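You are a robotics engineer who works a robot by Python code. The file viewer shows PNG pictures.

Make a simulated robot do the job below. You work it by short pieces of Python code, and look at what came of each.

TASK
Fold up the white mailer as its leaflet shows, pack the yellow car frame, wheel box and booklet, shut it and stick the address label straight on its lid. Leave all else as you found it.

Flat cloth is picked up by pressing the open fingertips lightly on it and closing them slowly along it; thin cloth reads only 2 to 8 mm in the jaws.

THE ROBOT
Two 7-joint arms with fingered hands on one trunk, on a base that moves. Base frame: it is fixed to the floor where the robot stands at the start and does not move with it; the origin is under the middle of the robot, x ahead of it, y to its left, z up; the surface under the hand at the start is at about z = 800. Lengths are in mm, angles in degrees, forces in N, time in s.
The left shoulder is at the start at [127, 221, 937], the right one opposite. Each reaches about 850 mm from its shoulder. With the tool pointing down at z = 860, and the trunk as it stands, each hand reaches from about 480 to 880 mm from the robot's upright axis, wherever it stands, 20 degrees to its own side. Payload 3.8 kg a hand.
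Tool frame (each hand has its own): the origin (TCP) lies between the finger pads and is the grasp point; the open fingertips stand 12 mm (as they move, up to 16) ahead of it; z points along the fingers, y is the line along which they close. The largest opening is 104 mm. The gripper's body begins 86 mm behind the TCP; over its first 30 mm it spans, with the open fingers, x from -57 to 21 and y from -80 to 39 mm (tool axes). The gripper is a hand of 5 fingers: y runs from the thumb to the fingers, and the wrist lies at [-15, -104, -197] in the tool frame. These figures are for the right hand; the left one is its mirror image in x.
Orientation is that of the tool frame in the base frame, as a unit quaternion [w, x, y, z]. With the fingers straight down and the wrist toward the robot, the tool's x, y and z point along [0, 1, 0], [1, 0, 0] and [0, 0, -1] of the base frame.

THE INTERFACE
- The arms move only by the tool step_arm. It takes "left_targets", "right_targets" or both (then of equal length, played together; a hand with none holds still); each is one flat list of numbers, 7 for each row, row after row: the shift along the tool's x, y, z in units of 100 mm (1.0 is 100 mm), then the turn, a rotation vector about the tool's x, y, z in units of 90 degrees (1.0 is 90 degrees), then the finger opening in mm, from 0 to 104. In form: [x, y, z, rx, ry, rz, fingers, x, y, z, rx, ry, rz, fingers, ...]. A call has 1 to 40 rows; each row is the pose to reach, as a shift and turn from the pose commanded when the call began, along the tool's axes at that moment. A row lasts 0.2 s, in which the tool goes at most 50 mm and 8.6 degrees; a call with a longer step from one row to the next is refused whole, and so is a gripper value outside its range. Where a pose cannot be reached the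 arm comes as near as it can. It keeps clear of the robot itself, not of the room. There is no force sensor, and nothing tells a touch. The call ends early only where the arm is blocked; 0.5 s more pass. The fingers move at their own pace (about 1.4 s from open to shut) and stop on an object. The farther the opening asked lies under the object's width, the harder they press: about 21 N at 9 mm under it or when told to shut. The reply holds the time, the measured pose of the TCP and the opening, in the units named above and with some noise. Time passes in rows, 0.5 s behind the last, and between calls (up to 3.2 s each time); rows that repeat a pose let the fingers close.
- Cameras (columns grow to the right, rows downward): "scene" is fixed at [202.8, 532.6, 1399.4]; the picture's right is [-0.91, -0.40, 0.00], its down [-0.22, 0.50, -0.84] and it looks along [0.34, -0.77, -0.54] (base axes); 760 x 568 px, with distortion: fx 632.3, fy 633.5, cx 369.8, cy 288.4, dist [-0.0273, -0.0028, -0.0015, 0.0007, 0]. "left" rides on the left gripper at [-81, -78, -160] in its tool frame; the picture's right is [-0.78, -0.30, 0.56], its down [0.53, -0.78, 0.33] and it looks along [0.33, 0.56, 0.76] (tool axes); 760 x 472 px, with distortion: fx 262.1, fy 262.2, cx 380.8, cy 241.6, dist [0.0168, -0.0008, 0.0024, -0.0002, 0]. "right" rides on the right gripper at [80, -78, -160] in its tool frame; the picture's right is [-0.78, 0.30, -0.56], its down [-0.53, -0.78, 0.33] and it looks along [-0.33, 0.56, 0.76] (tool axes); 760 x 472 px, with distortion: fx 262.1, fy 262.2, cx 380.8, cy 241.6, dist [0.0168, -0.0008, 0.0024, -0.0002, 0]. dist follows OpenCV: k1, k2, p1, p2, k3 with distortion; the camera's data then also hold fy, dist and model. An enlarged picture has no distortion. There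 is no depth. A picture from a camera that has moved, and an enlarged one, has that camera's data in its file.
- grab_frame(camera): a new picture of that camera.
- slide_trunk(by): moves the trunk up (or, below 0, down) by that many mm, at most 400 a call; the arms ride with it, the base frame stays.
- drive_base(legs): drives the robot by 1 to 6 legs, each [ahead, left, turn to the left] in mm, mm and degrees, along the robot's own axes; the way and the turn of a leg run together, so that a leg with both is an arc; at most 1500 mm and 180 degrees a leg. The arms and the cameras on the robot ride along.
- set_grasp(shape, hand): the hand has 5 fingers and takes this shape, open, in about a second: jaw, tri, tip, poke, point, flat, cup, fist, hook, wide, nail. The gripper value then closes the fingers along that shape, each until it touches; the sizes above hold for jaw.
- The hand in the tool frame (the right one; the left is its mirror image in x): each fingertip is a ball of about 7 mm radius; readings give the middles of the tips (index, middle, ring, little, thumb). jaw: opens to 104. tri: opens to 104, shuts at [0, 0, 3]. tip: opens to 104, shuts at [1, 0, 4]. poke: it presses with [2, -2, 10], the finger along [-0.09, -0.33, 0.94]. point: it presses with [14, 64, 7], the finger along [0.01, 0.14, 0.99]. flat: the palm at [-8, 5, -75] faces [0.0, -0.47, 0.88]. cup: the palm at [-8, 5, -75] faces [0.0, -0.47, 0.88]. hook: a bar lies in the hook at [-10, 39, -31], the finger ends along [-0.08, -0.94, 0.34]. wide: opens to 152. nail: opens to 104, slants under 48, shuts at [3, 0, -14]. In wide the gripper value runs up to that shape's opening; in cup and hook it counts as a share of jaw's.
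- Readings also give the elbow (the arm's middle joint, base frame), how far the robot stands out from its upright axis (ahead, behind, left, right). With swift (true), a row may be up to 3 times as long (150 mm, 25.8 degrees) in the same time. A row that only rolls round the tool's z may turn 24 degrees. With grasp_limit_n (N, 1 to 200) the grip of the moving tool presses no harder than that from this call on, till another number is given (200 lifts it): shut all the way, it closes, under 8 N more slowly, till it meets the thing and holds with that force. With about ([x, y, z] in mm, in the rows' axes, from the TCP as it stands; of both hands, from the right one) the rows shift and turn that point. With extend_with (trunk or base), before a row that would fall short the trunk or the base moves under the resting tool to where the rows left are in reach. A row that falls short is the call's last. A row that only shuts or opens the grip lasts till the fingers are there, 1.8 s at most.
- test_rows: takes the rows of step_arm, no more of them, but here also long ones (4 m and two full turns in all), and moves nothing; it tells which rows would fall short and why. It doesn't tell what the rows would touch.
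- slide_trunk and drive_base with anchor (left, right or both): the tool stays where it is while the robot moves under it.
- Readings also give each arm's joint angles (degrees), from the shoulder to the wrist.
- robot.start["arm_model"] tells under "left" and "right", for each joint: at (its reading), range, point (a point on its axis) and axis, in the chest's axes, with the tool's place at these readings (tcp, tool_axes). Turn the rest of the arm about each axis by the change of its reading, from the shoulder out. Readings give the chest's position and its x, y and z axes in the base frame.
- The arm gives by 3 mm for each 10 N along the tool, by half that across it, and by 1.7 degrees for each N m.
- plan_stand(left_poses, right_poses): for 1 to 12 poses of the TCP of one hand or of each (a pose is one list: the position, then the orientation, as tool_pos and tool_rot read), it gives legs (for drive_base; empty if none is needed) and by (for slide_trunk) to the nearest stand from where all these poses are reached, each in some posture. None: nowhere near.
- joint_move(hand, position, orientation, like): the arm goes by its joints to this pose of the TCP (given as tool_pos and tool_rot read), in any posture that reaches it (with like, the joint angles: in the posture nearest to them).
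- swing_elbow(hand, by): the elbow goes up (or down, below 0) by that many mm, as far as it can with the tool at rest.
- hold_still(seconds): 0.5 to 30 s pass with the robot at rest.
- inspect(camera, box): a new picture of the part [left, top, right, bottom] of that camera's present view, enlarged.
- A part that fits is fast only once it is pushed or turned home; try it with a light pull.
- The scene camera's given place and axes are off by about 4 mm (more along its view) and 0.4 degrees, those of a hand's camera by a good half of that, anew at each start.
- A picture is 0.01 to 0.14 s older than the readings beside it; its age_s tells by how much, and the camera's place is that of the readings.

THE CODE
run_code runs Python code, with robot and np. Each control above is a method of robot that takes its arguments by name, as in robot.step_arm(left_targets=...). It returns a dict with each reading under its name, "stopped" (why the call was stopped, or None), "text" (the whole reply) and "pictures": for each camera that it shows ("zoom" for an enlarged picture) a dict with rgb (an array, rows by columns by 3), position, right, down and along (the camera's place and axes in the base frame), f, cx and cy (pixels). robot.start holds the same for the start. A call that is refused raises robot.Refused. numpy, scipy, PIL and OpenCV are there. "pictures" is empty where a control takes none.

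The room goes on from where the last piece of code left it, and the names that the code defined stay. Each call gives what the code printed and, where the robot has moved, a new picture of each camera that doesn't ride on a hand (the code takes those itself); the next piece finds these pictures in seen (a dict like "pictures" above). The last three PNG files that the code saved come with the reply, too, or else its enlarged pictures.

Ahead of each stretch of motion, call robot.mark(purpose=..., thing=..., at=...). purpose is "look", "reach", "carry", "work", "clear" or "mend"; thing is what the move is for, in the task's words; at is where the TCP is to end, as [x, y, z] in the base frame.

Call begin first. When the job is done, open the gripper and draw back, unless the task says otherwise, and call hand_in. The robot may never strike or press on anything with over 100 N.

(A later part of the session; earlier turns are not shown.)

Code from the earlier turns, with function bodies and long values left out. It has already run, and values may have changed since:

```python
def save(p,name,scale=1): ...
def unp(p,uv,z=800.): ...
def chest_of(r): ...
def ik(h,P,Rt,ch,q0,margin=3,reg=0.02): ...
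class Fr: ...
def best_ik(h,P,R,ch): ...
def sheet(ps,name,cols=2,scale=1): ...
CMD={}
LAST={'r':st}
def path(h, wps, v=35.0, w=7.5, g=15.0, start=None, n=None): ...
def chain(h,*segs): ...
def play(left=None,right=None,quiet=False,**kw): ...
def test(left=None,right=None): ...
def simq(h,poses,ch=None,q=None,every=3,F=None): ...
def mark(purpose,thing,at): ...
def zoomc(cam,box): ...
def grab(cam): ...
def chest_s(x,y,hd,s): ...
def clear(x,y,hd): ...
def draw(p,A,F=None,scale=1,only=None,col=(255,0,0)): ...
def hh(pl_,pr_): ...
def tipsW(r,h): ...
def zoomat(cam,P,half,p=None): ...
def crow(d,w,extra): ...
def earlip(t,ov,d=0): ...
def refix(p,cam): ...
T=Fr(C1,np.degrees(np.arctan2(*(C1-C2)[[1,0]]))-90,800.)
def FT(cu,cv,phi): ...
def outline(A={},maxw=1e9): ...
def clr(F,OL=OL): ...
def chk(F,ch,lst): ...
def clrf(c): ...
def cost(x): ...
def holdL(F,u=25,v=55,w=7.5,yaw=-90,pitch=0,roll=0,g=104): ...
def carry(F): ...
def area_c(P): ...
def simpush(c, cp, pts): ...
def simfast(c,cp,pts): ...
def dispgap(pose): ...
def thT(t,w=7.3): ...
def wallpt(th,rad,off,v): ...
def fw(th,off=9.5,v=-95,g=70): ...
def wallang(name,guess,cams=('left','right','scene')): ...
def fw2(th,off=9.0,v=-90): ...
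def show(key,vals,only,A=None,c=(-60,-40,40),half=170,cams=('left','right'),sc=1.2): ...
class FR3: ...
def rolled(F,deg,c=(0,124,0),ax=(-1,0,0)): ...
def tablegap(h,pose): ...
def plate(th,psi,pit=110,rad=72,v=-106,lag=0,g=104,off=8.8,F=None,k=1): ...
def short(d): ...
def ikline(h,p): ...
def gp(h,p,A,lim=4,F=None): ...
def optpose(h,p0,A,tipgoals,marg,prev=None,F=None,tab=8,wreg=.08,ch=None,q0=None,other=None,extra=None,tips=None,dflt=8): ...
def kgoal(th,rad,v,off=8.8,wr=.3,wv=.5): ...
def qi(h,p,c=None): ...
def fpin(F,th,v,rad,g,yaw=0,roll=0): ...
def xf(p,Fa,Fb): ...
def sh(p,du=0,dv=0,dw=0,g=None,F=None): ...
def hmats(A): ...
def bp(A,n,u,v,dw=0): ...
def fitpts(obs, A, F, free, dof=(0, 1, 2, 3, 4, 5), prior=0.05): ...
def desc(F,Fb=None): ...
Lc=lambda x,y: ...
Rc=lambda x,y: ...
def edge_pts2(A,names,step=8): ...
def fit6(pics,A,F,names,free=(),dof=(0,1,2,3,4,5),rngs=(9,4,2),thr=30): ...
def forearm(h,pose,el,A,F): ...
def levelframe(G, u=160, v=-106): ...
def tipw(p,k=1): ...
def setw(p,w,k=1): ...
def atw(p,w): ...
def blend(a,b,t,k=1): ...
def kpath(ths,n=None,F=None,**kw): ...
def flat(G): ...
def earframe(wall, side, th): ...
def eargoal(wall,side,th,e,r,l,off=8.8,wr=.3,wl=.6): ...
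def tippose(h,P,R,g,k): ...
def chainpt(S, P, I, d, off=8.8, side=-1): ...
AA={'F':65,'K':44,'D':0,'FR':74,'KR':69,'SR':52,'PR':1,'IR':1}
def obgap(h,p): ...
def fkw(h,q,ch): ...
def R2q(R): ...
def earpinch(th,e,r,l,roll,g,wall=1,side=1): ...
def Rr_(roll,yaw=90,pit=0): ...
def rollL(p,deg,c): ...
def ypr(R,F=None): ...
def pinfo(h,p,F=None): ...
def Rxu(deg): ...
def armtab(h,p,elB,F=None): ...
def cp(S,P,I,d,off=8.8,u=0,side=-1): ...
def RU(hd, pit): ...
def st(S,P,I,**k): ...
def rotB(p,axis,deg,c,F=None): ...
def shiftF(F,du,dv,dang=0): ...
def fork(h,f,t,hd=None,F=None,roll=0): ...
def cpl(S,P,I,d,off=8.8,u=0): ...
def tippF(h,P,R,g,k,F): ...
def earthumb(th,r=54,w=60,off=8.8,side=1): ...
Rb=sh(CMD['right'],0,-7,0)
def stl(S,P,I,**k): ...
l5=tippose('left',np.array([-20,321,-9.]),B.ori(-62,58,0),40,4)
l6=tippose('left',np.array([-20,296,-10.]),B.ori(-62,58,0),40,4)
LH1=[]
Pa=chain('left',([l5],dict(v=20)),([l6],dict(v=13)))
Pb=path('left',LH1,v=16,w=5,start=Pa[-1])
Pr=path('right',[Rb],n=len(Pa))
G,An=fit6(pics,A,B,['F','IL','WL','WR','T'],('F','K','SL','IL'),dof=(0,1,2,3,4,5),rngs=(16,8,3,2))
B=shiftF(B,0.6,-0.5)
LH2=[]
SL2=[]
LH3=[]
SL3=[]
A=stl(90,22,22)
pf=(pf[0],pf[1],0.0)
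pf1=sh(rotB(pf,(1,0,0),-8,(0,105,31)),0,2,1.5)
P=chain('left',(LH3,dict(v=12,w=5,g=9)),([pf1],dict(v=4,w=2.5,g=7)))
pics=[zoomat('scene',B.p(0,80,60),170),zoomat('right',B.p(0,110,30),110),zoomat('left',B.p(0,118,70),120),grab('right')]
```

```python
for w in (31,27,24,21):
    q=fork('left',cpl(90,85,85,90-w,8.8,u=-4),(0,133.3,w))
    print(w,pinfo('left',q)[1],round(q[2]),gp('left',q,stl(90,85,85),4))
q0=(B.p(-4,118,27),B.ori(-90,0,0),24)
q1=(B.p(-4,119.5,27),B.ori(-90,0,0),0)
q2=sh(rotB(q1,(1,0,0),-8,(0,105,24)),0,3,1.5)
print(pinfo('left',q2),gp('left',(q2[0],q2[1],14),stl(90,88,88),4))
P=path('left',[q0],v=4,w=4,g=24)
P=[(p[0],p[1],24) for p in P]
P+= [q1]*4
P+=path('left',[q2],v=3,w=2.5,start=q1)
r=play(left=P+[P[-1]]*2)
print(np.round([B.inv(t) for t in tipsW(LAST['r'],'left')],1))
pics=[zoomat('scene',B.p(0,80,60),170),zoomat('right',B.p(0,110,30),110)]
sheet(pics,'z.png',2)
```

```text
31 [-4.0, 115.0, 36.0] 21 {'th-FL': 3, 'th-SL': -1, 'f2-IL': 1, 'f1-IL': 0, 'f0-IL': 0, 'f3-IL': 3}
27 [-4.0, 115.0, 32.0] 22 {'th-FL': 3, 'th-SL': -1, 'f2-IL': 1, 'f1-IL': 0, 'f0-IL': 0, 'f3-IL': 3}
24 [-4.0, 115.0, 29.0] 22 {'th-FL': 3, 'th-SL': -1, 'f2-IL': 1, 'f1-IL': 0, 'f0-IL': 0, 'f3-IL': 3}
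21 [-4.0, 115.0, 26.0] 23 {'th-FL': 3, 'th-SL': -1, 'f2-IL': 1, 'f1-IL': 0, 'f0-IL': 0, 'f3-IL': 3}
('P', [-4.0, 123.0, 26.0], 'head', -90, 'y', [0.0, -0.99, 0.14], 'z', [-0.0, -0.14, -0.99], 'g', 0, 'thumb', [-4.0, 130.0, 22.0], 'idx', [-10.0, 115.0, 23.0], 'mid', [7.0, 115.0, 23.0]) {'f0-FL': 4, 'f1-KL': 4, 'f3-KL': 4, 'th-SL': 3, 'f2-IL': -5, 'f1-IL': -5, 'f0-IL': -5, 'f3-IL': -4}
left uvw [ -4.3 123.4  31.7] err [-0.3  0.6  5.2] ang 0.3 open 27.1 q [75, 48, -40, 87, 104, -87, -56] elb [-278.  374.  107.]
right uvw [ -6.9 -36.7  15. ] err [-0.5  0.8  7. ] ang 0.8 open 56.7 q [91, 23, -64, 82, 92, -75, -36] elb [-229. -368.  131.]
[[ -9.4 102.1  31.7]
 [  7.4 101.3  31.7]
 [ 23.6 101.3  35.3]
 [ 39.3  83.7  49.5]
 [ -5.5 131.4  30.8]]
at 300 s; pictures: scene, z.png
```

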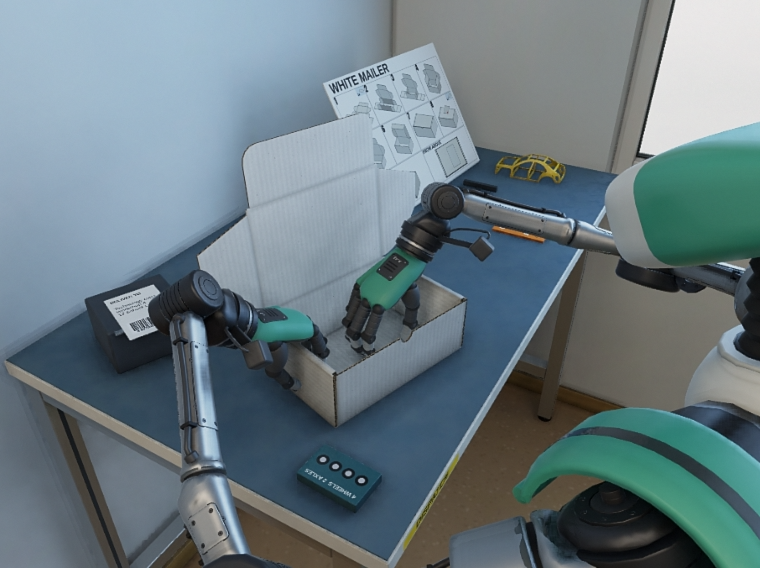

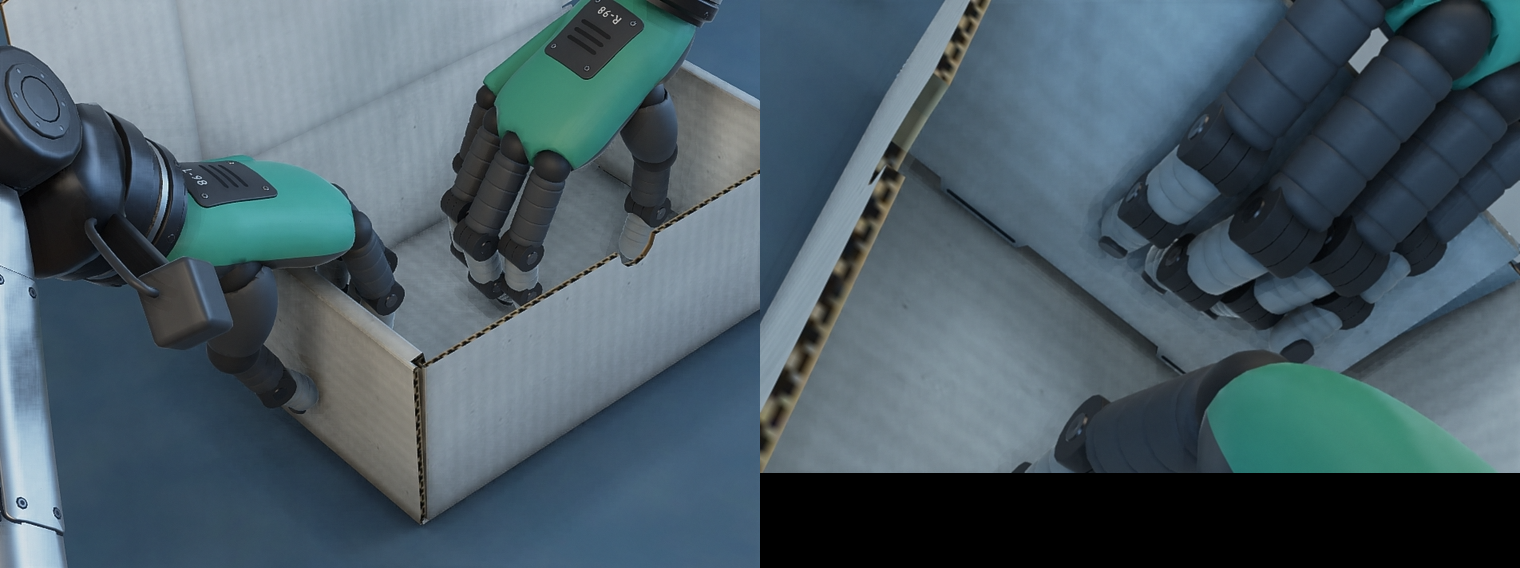

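```python
q3=sh(rotB(CMD['left'],(1,0,0),-1.5,(0,130,30)),0,1.5,8)
P=path('left',[q3],v=2.7,w=2.5)
r=play(left=P+[P[-1]]*2)
print(np.round([B.inv(t) for t in tipsW(LAST['r'],'left')],1))
pics=[zoomat('scene',B.p(0,80,60),170),zoomat('right',B.p(-20,110,20),70)]
sheet(pics,'z.png',2)
```

```text
left uvw [ -3.2 125.9  32.6] err [ 0.8  1.7 -2. ] ang 0.6 open 19.6 q [75, 48, -39, 87, 105, -87, -57] elb [-280.  374.  108.]
right uvw [ -6.9 -37.3  15. ] err [-0.6  0.2  7. ] ang 0.5 open 56.7 q [91, 23, -64, 82, 92, -75, -36] elb [-229. -368.  131.]
[[ -8.8 111.1  31.8]
 [  8.3 109.   32.8]
 [ 24.  108.1  37.1]
 [ 40.5  86.5  51. ]
 [ -4.3 130.   32. ]]
at 302 s; pictures: scene, z.png
```

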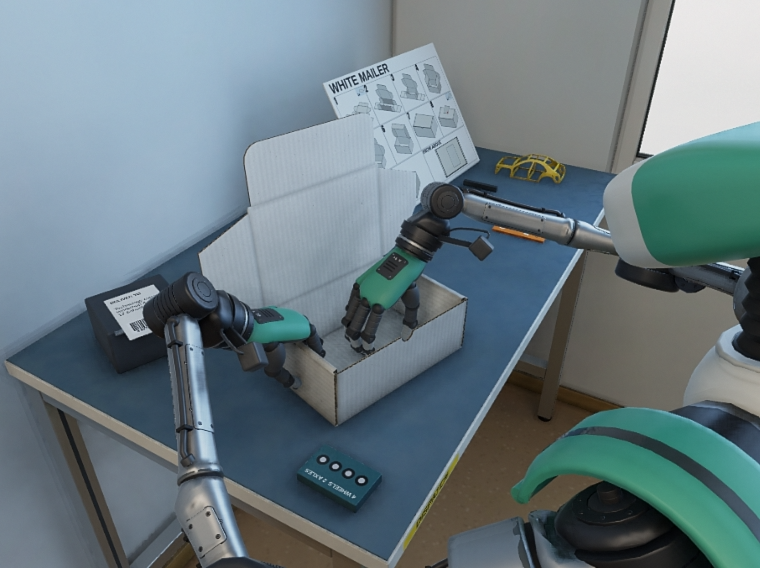

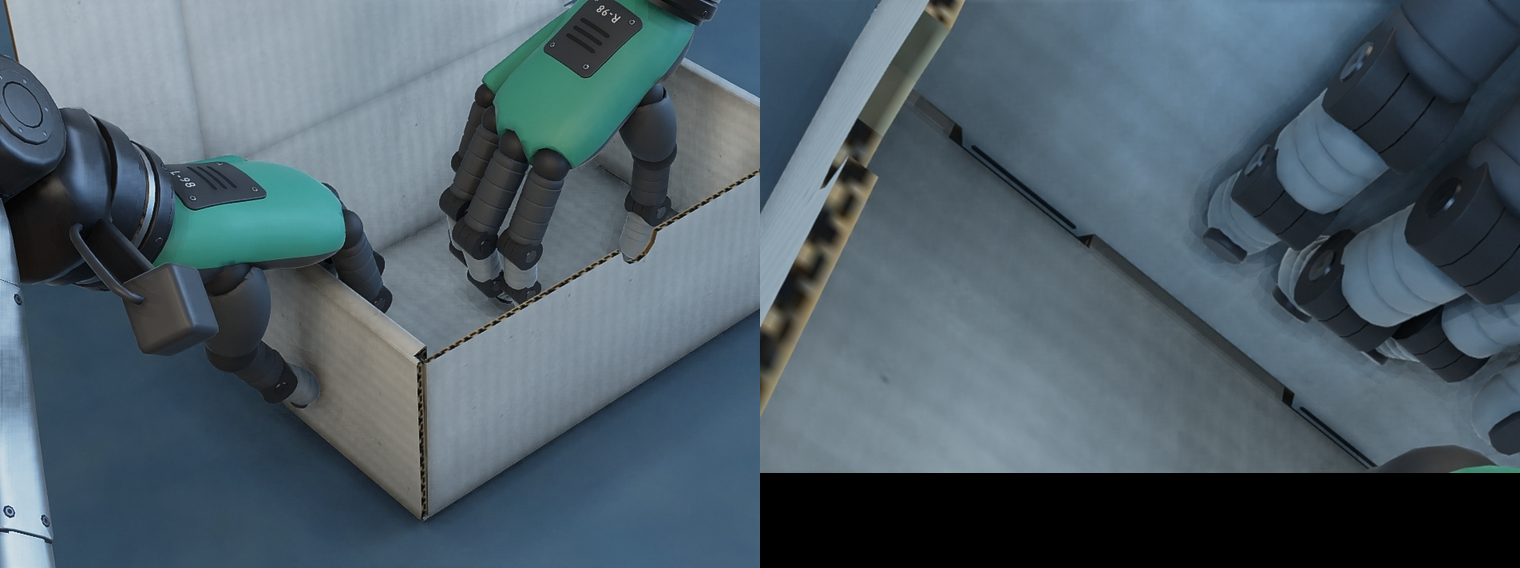

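```python
q4=sh(rotB(CMD['left'],(1,0,0),8,(0,129,32)),0,-1.0,-3.5)
P=path('left',[q4],v=3,w=3)
q5=sh(q4,0,0,2.0,g=34)
P=P+[P[-1]]+path('left',[q5],v=10,g=12,start=q4)
r=play(left=P)
print(np.round([B.inv(t) for t in tipsW(LAST['r'],'left')],1))
pics=[zoomat('scene',B.p(0,0,60),190),zoomat('right',B.p(-20,110,20),70)]
sheet(pics,'z.png',2)
```

```text
left uvw [ -4.  123.3  31.1] err [-0.   0.4 -1.3] ang 0.2 open 35.5 q [79, 47, -43, 88, 100, -90, -53] elb [-268.  368.  113.]
right uvw [ -7.1 -37.8  14.6] err [-0.7 -0.3  6.6] ang 0.8 open 57.3 q [91, 23, -64, 82, 92, -75, -36] elb [-228. -367.  130.]
[[-10.4  99.2  28.4]
 [  7.1  99.6  27.9]
 [ 22.7  98.9  32.1]
 [ 39.1  81.6  44.8]
 [ -4.2 148.2  27.4]]
at 305 s; pictures: scene, z.png
```

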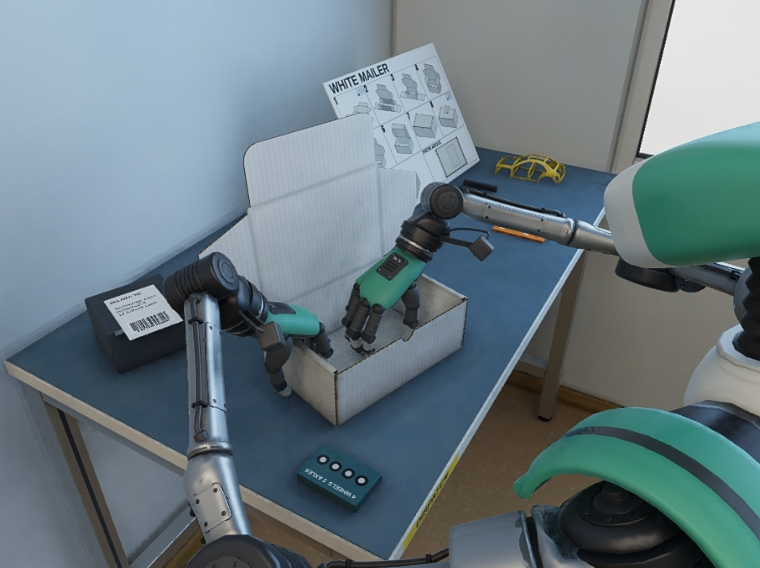

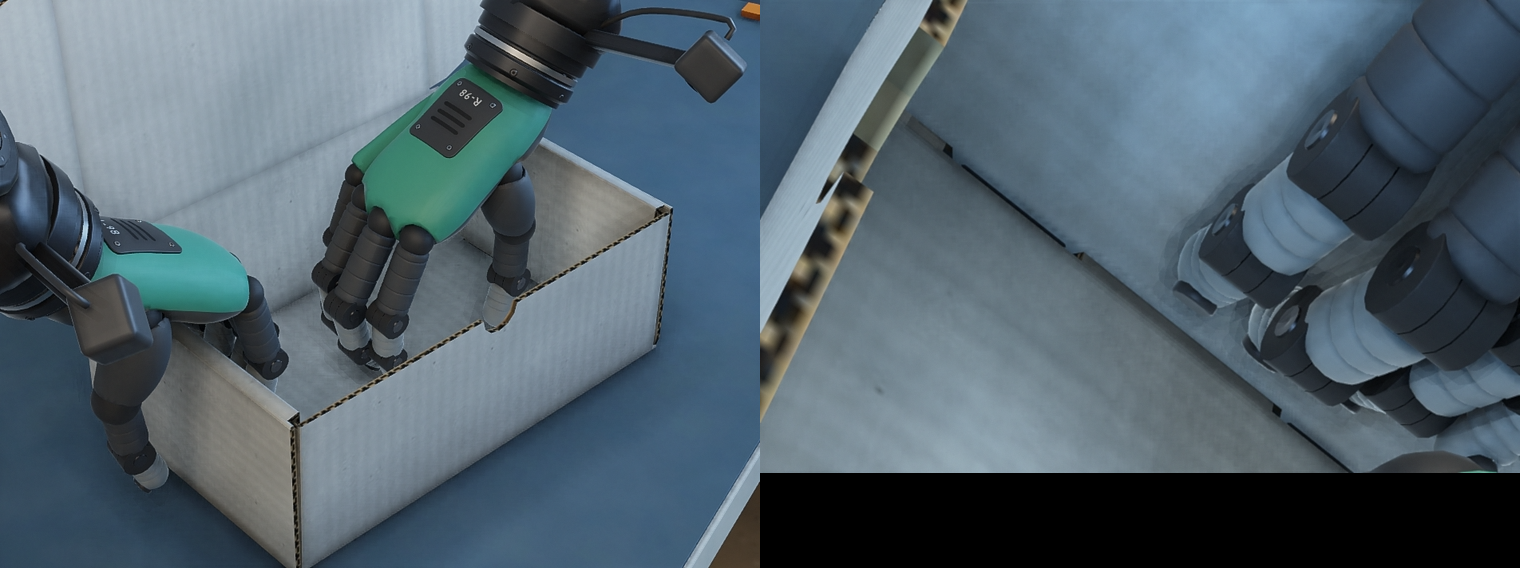

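```python
AA.update(SL=90,PL=90,IL=90,FL=90,KL=90,F=86,K=85)
zs=[zoomat('scene',T.p(200,-1057,20),110),zoomat('scene',T.p(120,-787,5),90),zoomat('scene',T.p(105,-65,10),75),grab('left')]
sheet(zs,'z.png',2)
```

```text
at 305 s; pictures: z.png
```

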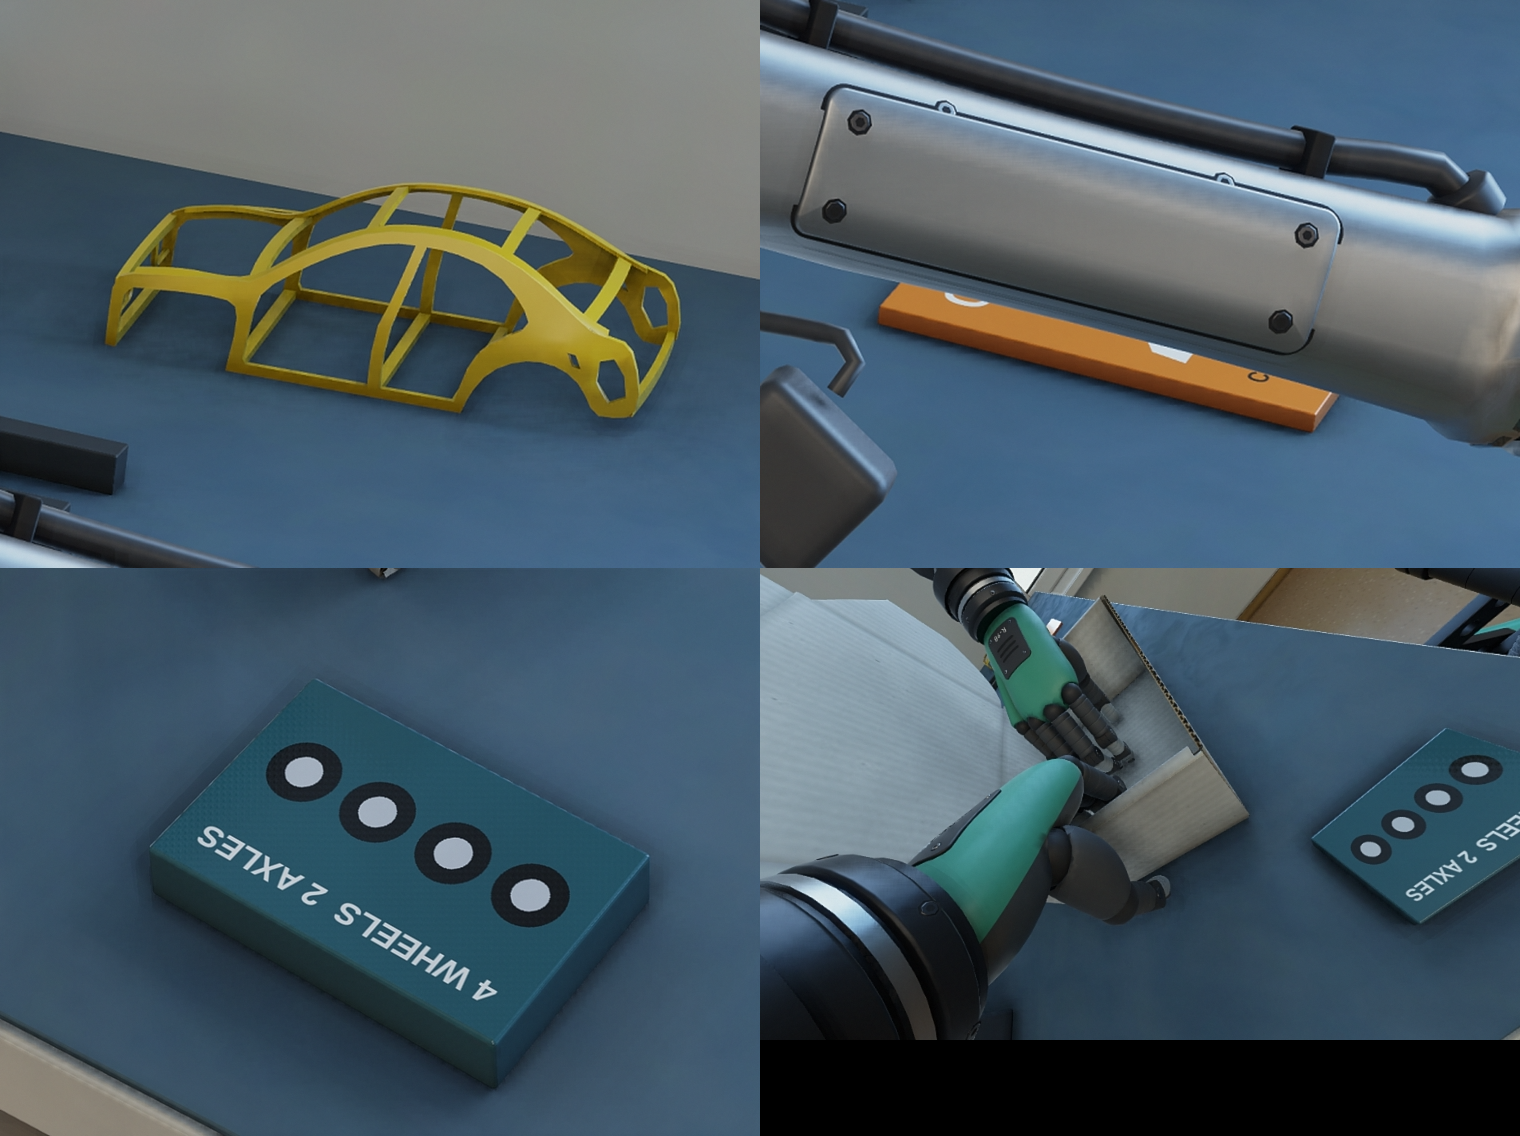

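```python
def U(p,uv,z=800.): return np.round(T.inv(unp(p,uv,z)),1)
pc=zs[0]
for n,uv in [('sill nf',(228,371)),('sill nr',(461,412)),('nose n',(108,345)),('rear n',(612,418)),('sill far f',(299,303)),('sill far B',(428,323)),('sill near B',(374,398)),('nose far',(160,290))]:
    print(n,U(pc,uv))
# roof: near rail apex lies ~10 mm inboard of the near sill
for z in (835,840,845,850): print(z,U(pc,(410,226),z),U(pc,(420,184),z),U(pc,(400,190),z),U(pc,(378,225),z),U(pc,(533,211),z),U(pc,(508,252),z))
for z in (815,820,825): print(z,U(pc,(680,320),z),U(pc,(638,385),z),U(pc,(118,272),z),U(pc,(175,211),z))
pw=zs[2]
for z in (815,817,819): print(z,[U(pw,uv,z)[:2] for uv in [(315,112),(650,289),(497,478),(150,280)]])
print([U(pw,uv,800)[:2] for uv in [(650,332),(497,520),(153,325)]])
pb=zs[1]
print([U(pb,uv,800)[:2] for uv in [(119,327),(553,433)]],[U(pb,uv,806)[:2] for uv in [(119,308),(554,414)]])
print('box corners T',[np.round(T.inv(B.p(u,v,0)))[:2] for u,v in [(-80,-126),(-80,126),(80,126),(80,-126)]])
```

```text
sill nf [  231.2 -1022.4     0. ]
sill nr [  163.4 -1027.7     0. ]
nose n [  268.2 -1023.      0. ]
rear n [  124.8 -1045.1     0. ]
sill far f [  230.1 -1081.6     0. ]
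sill far B [  191.9 -1086.      0. ]
sill near B [  188.2 -1024.8     0. ]
nose far [  269.6 -1070.4     0. ]
835 [  197.1 -1069.6    35. ] [  204.9 -1103.2    35. ] [  208.5 -1095.6    35. ] [  205.4 -1065.7    35. ] [  169.5 -1098.9    35. ] [  166.4 -1064.4    35. ]
840 [  193.7 -1057.     40. ] [  201.5 -1090.3    40. ] [  205.1 -1082.8    40. ] [  202.  -1053.2    40. ] [  166.4 -1086.1    40. ] [  163.3 -1051.9    40. ]
845 [  190.4 -1044.5    45. ] [  198.1 -1077.4    45. ] [  201.6 -1070.     45. ] [  198.5 -1040.6    45. ] [  163.3 -1073.3    45. ] [  160.2 -1039.4    45. ]
850 [  187.  -1031.9    50. ] [  194.6 -1064.6    50. ] [  198.2 -1057.2    50. ] [  195.1 -1028.1    50. ] [  160.2 -1060.4    50. ] [  157.2 -1026.8    50. ]
815 [  120.  -1088.7    15. ] [  117.3 -1036.4    15. ] [  273.9 -1041.7    15. ] [  276. -1096.    15.]
820 [  117.4 -1076.4    20. ] [  114.8 -1024.5    20. ] [  270.  -1029.8    20. ] [  272.1 -1083.6    20. ]
825 [  114.9 -1064.1    25. ] [  112.2 -1012.7    25. ] [  266.1 -1017.9    25. ] [  268.2 -1071.3    25. ]
815 [array([139.9, -93. ]), array([ 56.4, -87.4]), array([ 59.5, -33.7]), array([143.8, -39.4])]
817 [array([138.8, -91.5]), array([ 55.6, -85.9]), array([ 58.7, -32.4]), array([142.7, -38.1])]
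819 [array([137.7, -90. ]), array([ 54.8, -84.4]), array([ 57.8, -31.1]), array([141.5, -36.8])]
[array([ 57.2, -89.1]), array([ 60.7, -35.3]), array([144.9, -40.4])]
[array([ 170.9, -746.3]), array([  66.7, -747.3])] [array([ 170.8, -744.2]), array([  66.7, -745.1])]
box corners T [array([  75., -374.]), array([ 151., -134.]), array([ 304., -182.]), array([ 227., -422.])]
at 305 s; pictures: none, as the robot has not moved
```

```python
sc=grab('scene')
zz=zoomc('scene',[500,340,660,460]); save(zz,'z.png')
print([U(sc,uv,0.) for uv in [(522,388),(560,398),(600,408)]])
car=Fr(T.p(193,-1055,0)[:2],T.ang+2.5,800)
bk=Fr(T.p(119,-786,0)[:2],T.ang+0.5,800)
wb=Fr(T.p(100,-63,0)[:2],T.ang-3.8,800)
print(car.O,bk.O,wb.O,B.O,B.ang)
r=LAST['r']; print(r['chest position'],r['trunk travel left (down, up)'])
for (x,y,hd) in [(-120,-480,-35),(-150,-450,-40),(-100,-420,-48),(-170,-520,-28),(-150,-400,-45)]:
    c=chest_s(x,y,hd,55)
    print((x,y,hd),clear(x,y,hd))
    for hh_ in (-90,90):
        R=car.ori(hh_,0,0); P=car.p(-5,0,40)
        s=best_ik('right',P,R,c); print('   car',hh_,[np.round(a).tolist() if hasattr(a,'__len__') else round(float(a),1) for a in s])
    R=bk.ori(-90,0,0); P=bk.p(-25,0,10)
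    s=best_ik('left',P,R,c); print('   book',[np.round(a).tolist() if hasattr(a,'__len__') else round(float(a),1) for a in s])
```

```text
[array([  164.2, -1233.8,  -800. ]), array([   43. , -1248.8,  -800. ]), array([  -79.5, -1266.4,  -800. ])]
[ 421.0962168  -907.17084355  800.        ] [ 377.01496117 -631.68247192  800.        ] [437.34550297  89.04648249 800.        ] [ 502.40108855 -134.31463136  800.        ] -23.956266304356898
[6.2, 39.3, 1016.9] [-102.0, 354.0]
(-120, -480, -35) (451, 180)
   car -90 [[101.0, -1.0, -67.0, 54.0, 32.0, -112.0, 97.0], 0.0, 0.0, [90.0, -860.0, 973.0]]
   car 90 [[109.0, -4.0, -51.0, 11.0, 87.0, -101.0, -102.0], 16.6, 5.2, [97.0, -850.0, 1020.0]]
   book [[63.0, 64.0, -39.0, 126.0, 85.0, -71.0, -9.0], 0.0, 0.0, [330.0, -214.0, 916.0]]
(-150, -450, -40) (451, 210)
   car -90 [[112.0, -20.0, -88.0, 17.0, 52.0, -91.0, 89.0], 6.2, 2.0, [69.0, -755.0, 1018.0]]
   car 90 [[110.0, -7.0, -59.0, 11.0, 94.0, -93.0, -105.0], 43.6, 14.0, [44.0, -819.0, 1021.0]]
   book [[63.0, 67.0, -38.0, 121.0, 87.0, -69.0, -11.0], 0.0, 0.0, [319.0, -213.0, 925.0]]
(-100, -420, -48) (394, 162)
   car -90 [[112.0, -20.0, -89.0, 25.0, 54.0, -91.0, 89.0], 3.9, 1.3, [74.0, -753.0, 1019.0]]
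   car 90 [[110.0, -12.0, -66.0, 11.0, 101.0, -94.0, -108.0], 45.7, 14.6, [53.0, -794.0, 1021.0]]
   book [[62.0, 81.0, -40.0, 132.0, 87.0, -60.0, 0.0], 0.0, 0.0, [383.0, -200.0, 971.0]]
(-170, -520, -28) (498, 232)
   car -90 [[102.0, -3.0, -66.0, 45.0, 30.0, -111.0, 98.0], 0.0, 0.0, [89.0, -862.0, 981.0]]
   car 90 [[109.0, -1.0, -49.0, 11.0, 86.0, -99.0, -99.0], 16.8, 5.3, [85.0, -874.0, 1020.0]]
   book [[68.0, 56.0, -40.0, 114.0, 88.0, -76.0, -22.0], 0.0, 0.0, [262.0, -237.0, 901.0]]
(-150, -400, -45) (417, 214)
   car -90 [[112.0, -20.0, -89.0, 18.0, 54.0, -83.0, 87.0], 21.0, 6.6, [41.0, -723.0, 1017.0]]
   car 90 [[110.0, -9.0, -64.0, 11.0, 99.0, -88.0, -109.0], 63.6, 20.4, [16.0, -776.0, 1020.0]]
   book [[64.0, 66.0, -38.0, 119.0, 84.0, -69.0, -8.0], 0.0, 0.0, [340.0, -211.0, 923.0]]
at 305 s; pictures: z.png
```

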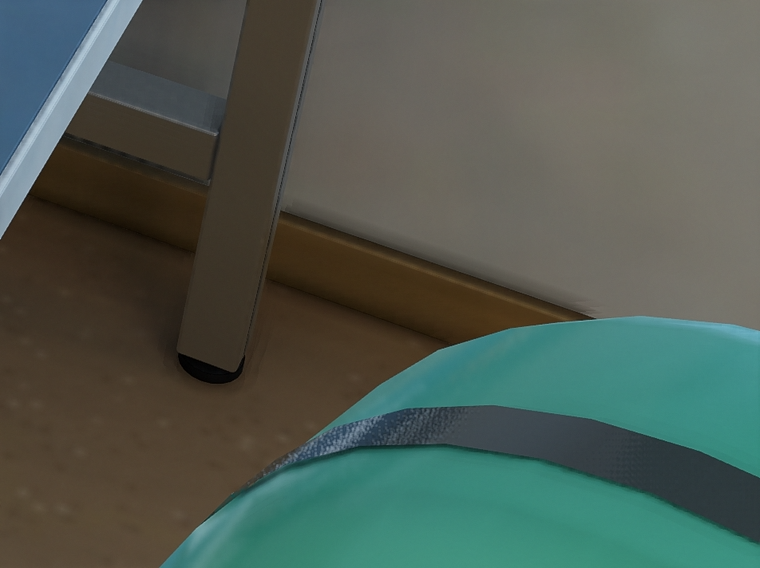

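```python
print([U(zz,uv,0.) for uv in [(35,200),(190,255),(275,287),(445,345)]], 'leg',U(zz,(212,372),0.))
def bi(h,P,R,c):
    s=best_ik(h,P,R,c); return [np.round(a).tolist() if hasattr(a,'__len__') else round(float(a),1) for a in s], np.round(T.inv(s[-1]))
for (x,y,hd) in [(-100,-560,-25),(-80,-600,-15),(-120,-600,-20),(-60,-560,-35),(-100,-620,-8)]:
    c=chest_s(x,y,hd,55)
    print((x,y,hd),clear(x,y,hd),np.round(T.inv([x,y,800])))
    for hh_,pit,roll in ((-90,0,0),(90,0,0),(90,0,15),(-90,0,-15),(-90,0,15)):
        R=car.ori(hh_,pit,roll); P=car.p(-5,0,40)
        print('   car',hh_,roll,np.round(R[:,2],2),*bi('right',P,R,c))
    R=bk.ori(-90,0,0); P=bk.p(-25,0,10)
    print('   book',*bi('left',P,R,c))
```

```text
[array([  214.9, -1234.7,  -800. ]), array([  103.5, -1234.2,  -800. ]), array([   44. , -1232.2,  -800. ]), array([  -69.1, -1234.1,  -800. ])] leg [   56.9 -1132.5  -800. ]
(-100, -560, -25) (492, 162) [-363. -767.    0.]
   car -90 0 [ 0.  0. -1.] [[117.0, 18.0, -95.0, 80.0, -111.0, 112.0, -54.0], 0.0, 0.0, [130.0, -977.0, 1042.0]] [  -89. -1157.   242.]
   car 90 0 [ 0.  0. -1.] [[85.0, 13.0, -30.0, 59.0, 77.0, -112.0, -74.0], 0.0, 0.0, [123.0, -965.0, 911.0]] [  -97. -1145.   111.]
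   car 90 15 [-0.26  0.02 -0.97] [[104.0, 8.0, -59.0, 28.0, -81.0, 112.0, 101.0], 0.0, 0.0, [156.0, -940.0, 991.0]] [  -67. -1117.   191.]
   car -90 -15 [-0.26  0.02 -0.97] [[124.0, 6.0, -109.0, 62.0, -95.0, 112.0, -68.0], 0.0, 0.0, [155.0, -926.0, 1068.0]] [  -69. -1103.   268.]
   car -90 15 [ 0.26 -0.02 -0.97] [[108.0, 25.0, -85.0, 96.0, -127.0, 112.0, -45.0], 0.0, 0.0, [106.0, -1009.0, 1002.0]] [ -109. -1191.   202.]
   book [[62.0, 63.0, -39.0, 130.0, 89.0, -72.0, -15.0], 0.0, 0.0, [297.0, -222.0, 912.0]] [  -5. -387.  112.]
(-80, -600, -15) (500, 154) [-339. -805.    0.]
   car -90 0 [ 0.  0. -1.] [[126.0, 31.0, -104.0, 98.0, -100.0, 112.0, -40.0], 0.0, 0.0, [172.0, -1029.0, 1072.0]] [  -41. -1203.   272.]
   car 90 0 [ 0.  0. -1.] [[72.0, 28.0, -23.0, 85.0, 84.0, -112.0, -60.0], 0.0, 0.0, [143.0, -1022.0, 866.0]] [  -71. -1199.    66.]
   car 90 15 [-0.26  0.02 -0.97] [[85.0, 31.0, -42.0, 69.0, 98.0, -112.0, -57.0], 0.0, 0.0, [164.0, -1031.0, 917.0]] [  -49. -1206.   117.]
   car -90 -15 [-0.26  0.02 -0.97] [[131.0, 22.0, -115.0, 84.0, -86.0, 112.0, -53.0], 0.0, 0.0, [194.0, -989.0, 1097.0]] [  -24. -1161.   297.]
   car -90 15 [ 0.26 -0.02 -0.97] [[119.0, 39.0, -97.0, 111.0, -114.0, 112.0, -30.0], 0.0, 0.0, [153.0, -1056.0, 1043.0]] [  -57. -1232.   243.]
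   book [[66.0, 54.0, -43.0, 128.0, 88.0, -77.0, -18.0], 0.0, 0.0, [279.0, -235.0, 890.0]] [ -22. -403.   90.]
(-120, -600, -20) (527, 185) [-378. -809.    0.]
   car -90 0 [ 0.  0. -1.] [[120.0, 18.0, -99.0, 80.0, -106.0, 112.0, -49.0], 0.0, 0.0, [143.0, -996.0, 1052.0]] [  -74. -1174.   252.]
   car 90 0 [ 0.  0. -1.] [[82.0, 14.0, -26.0, 65.0, 75.0, -112.0, -69.0], 0.0, 0.0, [128.0, -989.0, 895.0]] [  -89. -1168.    95.]
   car 90 15 [-0.26  0.02 -0.97] [[97.0, 13.0, -48.0, 40.0, -88.0, 112.0, 110.0], 0.0, 0.0, [153.0, -981.0, 963.0]] [  -65. -1158.   163.]
   car -90 -15 [-0.26  0.02 -0.97] [[126.0, 6.0, -112.0, 61.0, -90.0, 112.0, -64.0], 0.0, 0.0, [164.0, -944.0, 1075.0]] [  -59. -1120.   275.]
   car -90 15 [ 0.26 -0.02 -0.97] [[112.0, 26.0, -90.0, 95.0, -121.0, 112.0, -39.0], 0.0, 0.0, [123.0, -1030.0, 1019.0]] [  -90. -1209.   219.]
   book [[63.0, 61.0, -38.0, 124.0, 92.0, -75.0, -23.0], 0.0, 0.0, [253.0, -239.0, 905.0]] [ -47. -410.  105.]
(-60, -560, -35) (482, 111) [-323. -763.    0.]
   car -90 0 [ 0.  0. -1.] [[117.0, 8.0, -93.0, 80.0, -112.0, 112.0, -55.0], 0.0, 0.0, [127.0, -974.0, 1040.0]] [  -92. -1153.   240.]
   car 90 0 [ 0.  0. -1.] [[87.0, 4.0, -33.0, 58.0, 77.0, -112.0, -75.0], 0.0, 0.0, [123.0, -961.0, 915.0]] [  -98. -1141.   115.]
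   car 90 15 [-0.26  0.02 -0.97] [[105.0, -4.0, -62.0, 23.0, -79.0, 112.0, 98.0], 0.0, 0.0, [158.0, -928.0, 999.0]] [  -66. -1104.   199.]
   car -90 -15 [-0.26  0.02 -0.97] [[123.0, -4.0, -106.0, 61.0, -96.0, 112.0, -69.0], 0.0, 0.0, [153.0, -922.0, 1066.0]] [  -71. -1100.   266.]
   car -90 15 [ 0.26 -0.02 -0.97] [[108.0, 16.0, -85.0, 95.0, -128.0, 112.0, -46.0], 0.0, 0.0, [103.0, -1005.0, 999.0]] [ -112. -1187.   199.]
   book [[84.0, 91.0, -64.0, 141.0, 102.0, -55.0, -15.0], 8.2, 2.6, [335.0, -210.0, 1007.0]] [  31. -371.  207.]
(-100, -620, -8) (518, 187) [-356. -827.    0.]
   car -90 0 [ 0.  0. -1.] [[128.0, 37.0, -108.0, 100.0, -98.0, 112.0, -37.0], 0.0, 0.0, [183.0, -1039.0, 1077.0]] [  -29. -1212.   277.]
   car 90 0 [ 0.  0. -1.] [[67.0, 33.0, -17.0, 89.0, 84.0, -112.0, -58.0], 0.0, 0.0, [149.0, -1033.0, 858.0]] [  -64. -1209.    58.]
   car 90 15 [-0.26  0.02 -0.97] [[80.0, 37.0, -35.0, 74.0, 98.0, -112.0, -54.0], 0.0, 0.0, [169.0, -1043.0, 906.0]] [  -42. -1218.   106.]
   car -90 -15 [-0.26  0.02 -0.97] [[133.0, 28.0, -118.0, 86.0, -84.0, 112.0, -51.0], 0.0, 0.0, [202.0, -1000.0, 1101.0]] [  -14. -1171.   301.]
   car -90 15 [ 0.26 -0.02 -0.97] [[122.0, 44.0, -101.0, 113.0, -111.0, 112.0, -26.0], 0.0, 0.0, [165.0, -1065.0, 1051.0]] [  -44. -1240.   251.]
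   book [[71.0, 44.0, -47.0, 119.0, 88.0, -81.0, -25.0], 0.0, 0.0, [243.0, -255.0, 880.0]] [ -56. -426.   80.]
at 305 s; pictures: none, as the robot has not moved
```

```python
qR=np.array(LAST['r']['right_joint angles']); qL=np.array(LAST['r']['left_joint angles'])
def ikq(h,P,R,c,q0):
    s=ik(h,P,R,c,q0); return np.round(s[0]).astype(int).tolist(),round(float(s[1]),1),np.round(T.inv(s[-1])).tolist()
for s_ in (55,110):
  for (x,y,hd) in [(-150,-470,-28),(-150,-420,-30),(-130,-450,-36),(-110,-450,-42),(-130,-330,-25),(-110,-300,-18),(-100,-350,-12)]:
    c=chest_s(x,y,hd,s_)
    print(s_,(x,y,hd),clear(x,y,hd))
    print('   car L',*ikq('left',car.p(-8,0,40),car.ori(-90,0,0),c,qL))
    print('   book R',*ikq('right',bk.p(-8,0,10),bk.ori(90,0,0),c,qR))
```

```text
55 (-150, -470, -28) (446, 217)
   car L [108, -16, -59, 15, 82, -67, -40] 0.2 [-32.0, -713.0, 213.0]
   book R [93, 9, -65, 71, 97, -83, -54] 0.0 [-154.0, -1047.0, 134.0]
55 (-150, -420, -30) (409, 221)
   car L [109, -18, -66, 11, 89, -60, -40] 14.6 [-49.0, -687.0, 216.0]
   book R [94, 9, -64, 66, 99, -87, -61] 0.0 [-172.0, -1009.0, 138.0]
55 (-130, -450, -36) (434, 192)
   car L [99, 4, -58, 47, 74, -70, -22] 0.0 [42.0, -667.0, 168.0]
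   book R [94, 0, -66, 65, 98, -85, -59] 0.0 [-167.0, -1022.0, 139.0]
55 (-110, -450, -42) (426, 169)
   car L [93, 16, -55, 65, 70, -73, -13] 0.0 [87.0, -654.0, 142.0]
   book R [94, -6, -67, 63, 98, -86, -60] 0.0 [-171.0, -1014.0, 141.0]
55 (-130, -330, -25) (320, 217)
   car L [109, -20, -90, 26, 105, -40, -27] 65.0 [-43.0, -570.0, 205.0]
   book R [91, 28, -59, 74, 102, -91, -66] 0.0 [-183.0, -973.0, 132.0]
55 (-110, -300, -18) (281, 211)
   car L [107, -20, -90, 39, 96, -31, -18] 107.3 [-26.0, -492.0, 195.0]
   book R [85, 45, -55, 85, 106, -91, -65] 0.0 [-181.0, -976.0, 130.0]
55 (-100, -350, -12) (306, 208)
   car L [108, -20, -90, 46, 97, -33, -17] 97.8 [-14.0, -501.0, 196.0]
   book R [82, 56, -54, 99, 108, -84, -57] 0.0 [-161.0, -1032.0, 133.0]
110 (-150, -470, -28) (446, 217)
   car L [98, -17, -66, 11, 89, -58, -46] 10.9 [-59.0, -708.0, 253.0]
   book R [84, 6, -68, 61, 96, -80, -64] 0.0 [-175.0, -1020.0, 182.0]
110 (-150, -420, -30) (409, 221)
   car L [97, -18, -67, 11, 88, -52, -43] 26.9 [-70.0, -675.0, 251.0]
   book R [85, 5, -66, 54, 97, -83, -71] 0.0 [-190.0, -979.0, 188.0]
110 (-130, -450, -36) (434, 192)
   car L [93, -4, -60, 28, 78, -62, -34] 0.0 [-2.0, -687.0, 230.0]
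   book R [85, -3, -69, 54, 96, -82, -69] 0.0 [-186.0, -991.0, 187.0]
110 (-110, -450, -42) (426, 169)
   car L [86, 13, -58, 54, 71, -65, -20] 0.0 [56.0, -655.0, 194.0]
   book R [85, -9, -70, 52, 96, -83, -70] 0.0 [-189.0, -982.0, 189.0]
110 (-130, -330, -25) (320, 217)
   car L [97, -20, -90, 24, 102, -34, -31] 80.9 [-68.0, -561.0, 240.0]
   book R [83, 23, -63, 63, 100, -87, -75] 0.0 [-197.0, -947.0, 182.0]
110 (-110, -300, -18) (281, 211)
   car L [95, -20, -90, 37, 92, -27, -21] 123.4 [-53.0, -486.0, 229.0]
   book R [78, 42, -60, 76, 104, -86, -73] 0.0 [-195.0, -956.0, 180.0]
110 (-100, -350, -12) (306, 208)
   car L [95, -20, -90, 43, 92, -29, -21] 111.1 [-42.0, -499.0, 227.0]
   book R [74, 52, -60, 91, 105, -79, -64] 0.0 [-176.0, -1018.0, 183.0]
at 305 s; pictures: none, as the robot has not moved
```

```python
import types
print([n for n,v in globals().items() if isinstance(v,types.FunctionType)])
def P7(p): return [float(x) for x in p[0]]+[float(x) for x in R2q(p[1])]
pcar=(car.p(-8,0,40),car.ori(-90,0,0),60)
s=robot.plan_stand(left_poses=[P7(pcar)])
print(s['text'])
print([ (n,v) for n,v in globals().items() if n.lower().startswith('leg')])
```

```text
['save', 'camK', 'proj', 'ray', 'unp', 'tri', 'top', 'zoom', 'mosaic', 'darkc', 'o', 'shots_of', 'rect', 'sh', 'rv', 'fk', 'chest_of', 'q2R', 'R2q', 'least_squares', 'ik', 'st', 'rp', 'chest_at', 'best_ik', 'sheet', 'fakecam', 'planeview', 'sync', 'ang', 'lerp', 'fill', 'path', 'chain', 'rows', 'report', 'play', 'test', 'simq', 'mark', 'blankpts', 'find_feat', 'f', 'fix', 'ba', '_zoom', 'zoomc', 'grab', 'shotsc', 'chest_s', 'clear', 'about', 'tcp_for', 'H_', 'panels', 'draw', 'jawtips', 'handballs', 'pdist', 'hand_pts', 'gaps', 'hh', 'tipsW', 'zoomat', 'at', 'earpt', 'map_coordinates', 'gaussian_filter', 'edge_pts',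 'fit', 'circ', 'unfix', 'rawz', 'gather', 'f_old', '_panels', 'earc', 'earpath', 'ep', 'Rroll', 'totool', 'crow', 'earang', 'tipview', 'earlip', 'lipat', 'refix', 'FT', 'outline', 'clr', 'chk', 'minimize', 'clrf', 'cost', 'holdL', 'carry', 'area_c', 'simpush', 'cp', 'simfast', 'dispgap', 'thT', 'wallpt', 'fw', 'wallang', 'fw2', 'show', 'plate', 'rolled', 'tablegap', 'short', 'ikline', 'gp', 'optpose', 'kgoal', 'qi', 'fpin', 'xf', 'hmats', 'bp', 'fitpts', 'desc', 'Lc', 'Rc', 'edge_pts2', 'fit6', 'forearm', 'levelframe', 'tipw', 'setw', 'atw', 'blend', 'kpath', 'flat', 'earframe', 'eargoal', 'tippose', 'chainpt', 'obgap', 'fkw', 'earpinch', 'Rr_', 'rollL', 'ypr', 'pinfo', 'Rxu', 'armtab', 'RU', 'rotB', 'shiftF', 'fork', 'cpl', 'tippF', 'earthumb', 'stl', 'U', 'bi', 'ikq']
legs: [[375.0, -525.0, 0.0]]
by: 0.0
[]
at 305 s; pictures: scene
```

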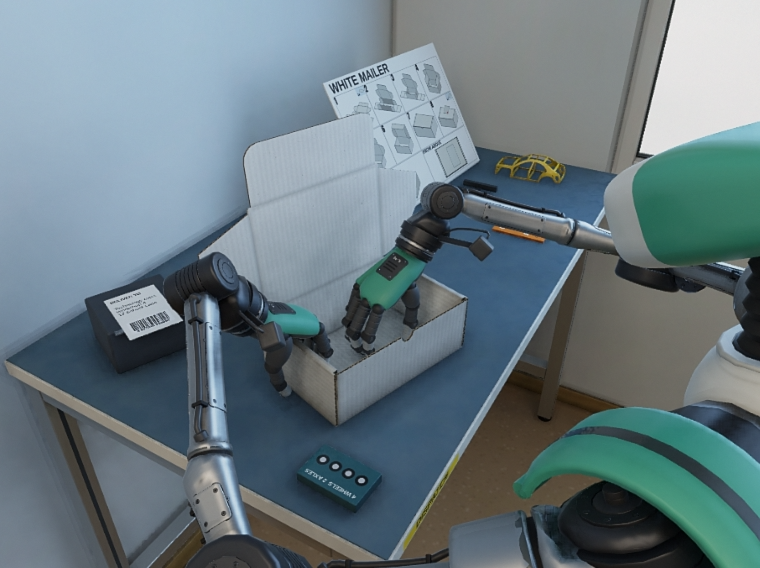

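```python
def base_now():
    return np.array(LAST['r']['robot x, y, heading'],float)
def RF(b): return Fr(np.array(b[:2],float),b[2],800)
def leg_to(b1,b0=None):
    b0=base_now() if b0 is None else np.array(b0,float)
    d=RF(b0).inv([b1[0],b1[1],800])[:2]; th=np.radians(b1[2]-b0[2])
    if abs(th)<1e-4: return [float(d[0]),float(d[1]),0.0]
    V=np.array([[np.sin(th)/th,-(1-np.cos(th))/th],[(1-np.cos(th))/th,np.sin(th)/th]])
    a=np.linalg.solve(V,d); return [float(a[0]),float(a[1]),float(np.degrees(th))]
def base_at(b0,leg,t):
    th=np.radians(leg[2])*t; a=np.array(leg[:2])*t
    V=np.eye(2) if abs(th)<1e-5 else np.array([[np.sin(th)/th,-(1-np.cos(th))/th],[(1-np.cos(th))/th,np.sin(th)/th]])
    q=RF(b0).p(*(V@a),0); return np.array([q[0],q[1],b0[2]+np.degrees(th)])
def ride(p,b0,b1):
    F0,F1=RF(b0),RF(b1); return (F1.p(*F0.inv(p[0])),F1.R@F0.R.T@p[1],p[2])
def drivecheck(pl,pr,b0,b1,A,els=None,n=9):
    leg=leg_to(b1,b0)
    for t in np.linspace(0,1,n):
        b=base_at(b0,leg,t); L=ride(pl,b0,b); R_=ride(pr,b0,b)
        s=''
        if els is not None: s=[np.round(T.inv(ride((e,np.eye(3),0),b0,b)[0])).tolist() for e in els]
        print(np.round(b).tolist(),clear(*b),'L',np.round(T.inv(L[0])).tolist(),gp('left',L,A,30),obgap('left',L),'R',np.round(T.inv(R_[0])).tolist(),gp('right',R_,A,30),obgap('right',R_),s)
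b0=base_now(); F0=RF(b0); S1=(-110,-450,-42)
print(b0,leg_to(S1))
tl=(F0.p(520,140,150),F0.ori(-54,0,0),64)
tr=(F0.p(480,-130,160),F0.ori(65,0,0),70)
c0=chest_of(LAST['r'])
sl=ik('left',tl[0],tl[1],c0,qL); sr=ik('right',tr[0],tr[1],c0,qR)
print(np.round(sl[0]),np.round(sr[0]),hh(tl,tr))
drivecheck(tl,tr,b0,S1,AA,[sl[-1],sr[-1]])
```

```text
[-51.8  64.8 -26.6] [242.75435128961453, -459.4543860965408, -15.399999999999999]
[ 87.  50. -39. 112.  88. -89.   2.] [ 97.  58. -49. 116. 102. -84.  -6.] (167, np.str_('f0'), np.str_('f1'))
[-52.0, 65.0, -27.0] (120, 180) L [153.0, -190.0, 150.0] {} {} R [21.0, -429.0, 160.0] {} {} [[47.0, 164.0, 153.0], [-283.0, -661.0, 188.0]]
[-51.0, -0.0, -29.0] (108, 170) L [158.0, -272.0, 150.0] {} {} R [19.0, -507.0, 160.0] {} {} [[65.0, 85.0, 153.0], [-293.0, -729.0, 188.0]]
[-53.0, -65.0, -30.0] (114, 163) L [161.0, -355.0, 150.0] {'f3-D': 28} {} R [14.0, -585.0, 160.0] {} {} [[80.0, 5.0, 153.0], [-305.0, -796.0, 188.0]]
[-57.0, -130.0, -32.0] (144, 158) L [161.0, -438.0, 150.0] {'f2-WR': 14, 'palm-WR': 14, 'f3-WR': 3} {} R [6.0, -663.0, 160.0] {} {} [[92.0, -75.0, 153.0], [-320.0, -863.0, 188.0]]
[-64.0, -195.0, -34.0] (190, 155) L [158.0, -520.0, 150.0] {} {} R [-4.0, -740.0, 160.0] {} {} [[101.0, -155.0, 153.0], [-337.0, -929.0, 188.0]]
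[-72.0, -259.0, -36.0] (247, 155) L [152.0, -603.0, 150.0] {} {} R [-17.0, -817.0, 160.0] {} {} [[108.0, -236.0, 153.0], [-356.0, -995.0, 188.0]]
[-82.0, -323.0, -38.0] (308, 158) L [144.0, -685.0, 150.0] {} {} R [-32.0, -893.0, 160.0] {} {} [[112.0, -317.0, 153.0], [-377.0, -1060.0, 188.0]]
[-95.0, -387.0, -40.0] (368, 162) L [133.0, -767.0, 150.0] {} {} R [-51.0, -969.0, 160.0] {} {} [[113.0, -398.0, 153.0], [-400.0, -1124.0, 188.0]]
[-110.0, -450.0, -42.0] (426, 169) L [119.0, -849.0, 150.0] {} {} R [-71.0, -1044.0, 160.0] {} {} [[111.0, -479.0, 153.0], [-426.0, -1187.0, 188.0]]
at 305 s; pictures: none, as the robot has not moved
```

```python
tl=(F0.p(485,130,140),F0.ori(-56,0,0),64)
tr=(F0.p(500,-115,135),F0.ori(62,12,0),70)
sl=ik('left',tl[0],tl[1],c0,qL); sr=ik('right',tr[0],tr[1],c0,qR)
print(np.round(sl[0]),np.round(sr[0]),hh(tl,tr),np.round(F0.inv(sl[-1])),np.round(F0.inv(sr[-1])))
for S1 in [(-100,-410,-44),(-85,-400,-46),(-110,-420,-43)]:
    c=chest_s(*S1,55)
    print(S1,'car',np.round(RF(S1).inv(car.O)),*ikq('left',car.p(-8,0,40),car.ori(-90,0,0),c,sl[0]))
    R_=ride(tr,b0,S1); print('  hh',hh((car.p(-8,0,40),car.ori(-90,0,0),60),R_),hh((car.p(-8,0,120),car.ori(-90,0,0),60),R_),np.round(T.inv(ride((sr[-1],np.eye(3),0),b0,S1)[0])))
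S1=(-100,-410,-44)
drivecheck(tl,tr,b0,S1,AA,[sl[-1],sr[-1]],n=11)
```

```text
[ 85.  53. -38. 120.  90. -88.   4.] [ 87.  64. -48. 120. 101. -66.  -8.] (150, np.str_('f1'), np.str_('f1')) [285. 446. 148.] [ 245. -471.  170.]
(-100, -410, -44) car [720.   4.   0.] [96, 12, -57, 56, 70, -71, -13] 0.0 [84.0, -652.0, 155.0]
  hh (82, np.str_('cam'), np.str_('f1')) (118, np.str_('cam'), np.str_('f1')) [ -474. -1140.   170.]
(-85, -400, -46) car [716.  12.   0.] [96, 14, -57, 60, 69, -71, -10] 0.0 [101.0, -647.0, 151.0]
  hh (82, np.str_('cam'), np.str_('f1')) (118, np.str_('cam'), np.str_('f1')) [ -478. -1125.   170.]
(-110, -420, -43) car [721.   6.   0.] [97, 12, -57, 56, 71, -71, -15] 0.0 [76.0, -655.0, 156.0]
  hh (85, np.str_('cam'), np.str_('f1')) (120, np.str_('cam'), np.str_('f1')) [ -473. -1153.   170.]
[-52.0, 65.0, -27.0] (120, 180) L [116.0, -187.0, 140.0] {} {} R [45.0, -422.0, 135.0] {} {} [[38.0, 179.0, 148.0], [-317.0, -668.0, 170.0]]
[-50.0, 17.0, -28.0] (109, 171) L [122.0, -250.0, 140.0] {} {} R [44.0, -482.0, 135.0] {} {} [[55.0, 118.0, 148.0], [-326.0, -717.0, 170.0]]
[-50.0, -31.0, -30.0] (105, 164) L [125.0, -312.0, 140.0] {} {} R [40.0, -543.0, 135.0] {} {} [[70.0, 57.0, 148.0], [-337.0, -766.0, 170.0]]
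[-51.0, -79.0, -32.0] (116, 158) L [127.0, -375.0, 140.0] {} {} R [35.0, -603.0, 135.0] {} {} [[82.0, -4.0, 148.0], [-349.0, -814.0, 170.0]]
[-54.0, -127.0, -34.0] (140, 154) L [126.0, -438.0, 140.0] {} {} R [27.0, -663.0, 135.0] {} {} [[93.0, -65.0, 148.0], [-362.0, -862.0, 170.0]]
[-58.0, -174.0, -35.0] (174, 151) L [124.0, -501.0, 140.0] {} {} R [18.0, -722.0, 135.0] {} {} [[102.0, -127.0, 148.0], [-377.0, -910.0, 170.0]]
[-63.0, -222.0, -37.0] (215, 150) L [120.0, -563.0, 140.0] {} {} R [7.0, -782.0, 135.0] {} {} [[109.0, -189.0, 148.0], [-394.0, -957.0, 170.0]]
[-70.0, -269.0, -39.0] (259, 151) L [113.0, -626.0, 140.0] {} {} R [-5.0, -841.0, 135.0] {} {} [[114.0, -252.0, 148.0], [-412.0, -1004.0, 170.0]]
[-79.0, -317.0, -41.0] (304, 153) L [105.0, -688.0, 140.0] {} {} R [-20.0, -899.0, 135.0] {} {} [[118.0, -314.0, 148.0], [-431.0, -1050.0, 170.0]]
[-89.0, -363.0, -42.0] (347, 158) L [96.0, -750.0, 140.0] {} {} R [-36.0, -957.0, 135.0] {} {} [[119.0, -377.0, 148.0], [-452.0, -1096.0, 170.0]]
[-100.0, -410.0, -44.0] (389, 163) L [84.0, -812.0, 140.0] {} {} R [-54.0, -1015.0, 135.0] {} {} [[119.0, -439.0, 148.0], [-474.0, -1140.0, 170.0]]
at 305 s; pictures: none, as the robot has not moved
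```

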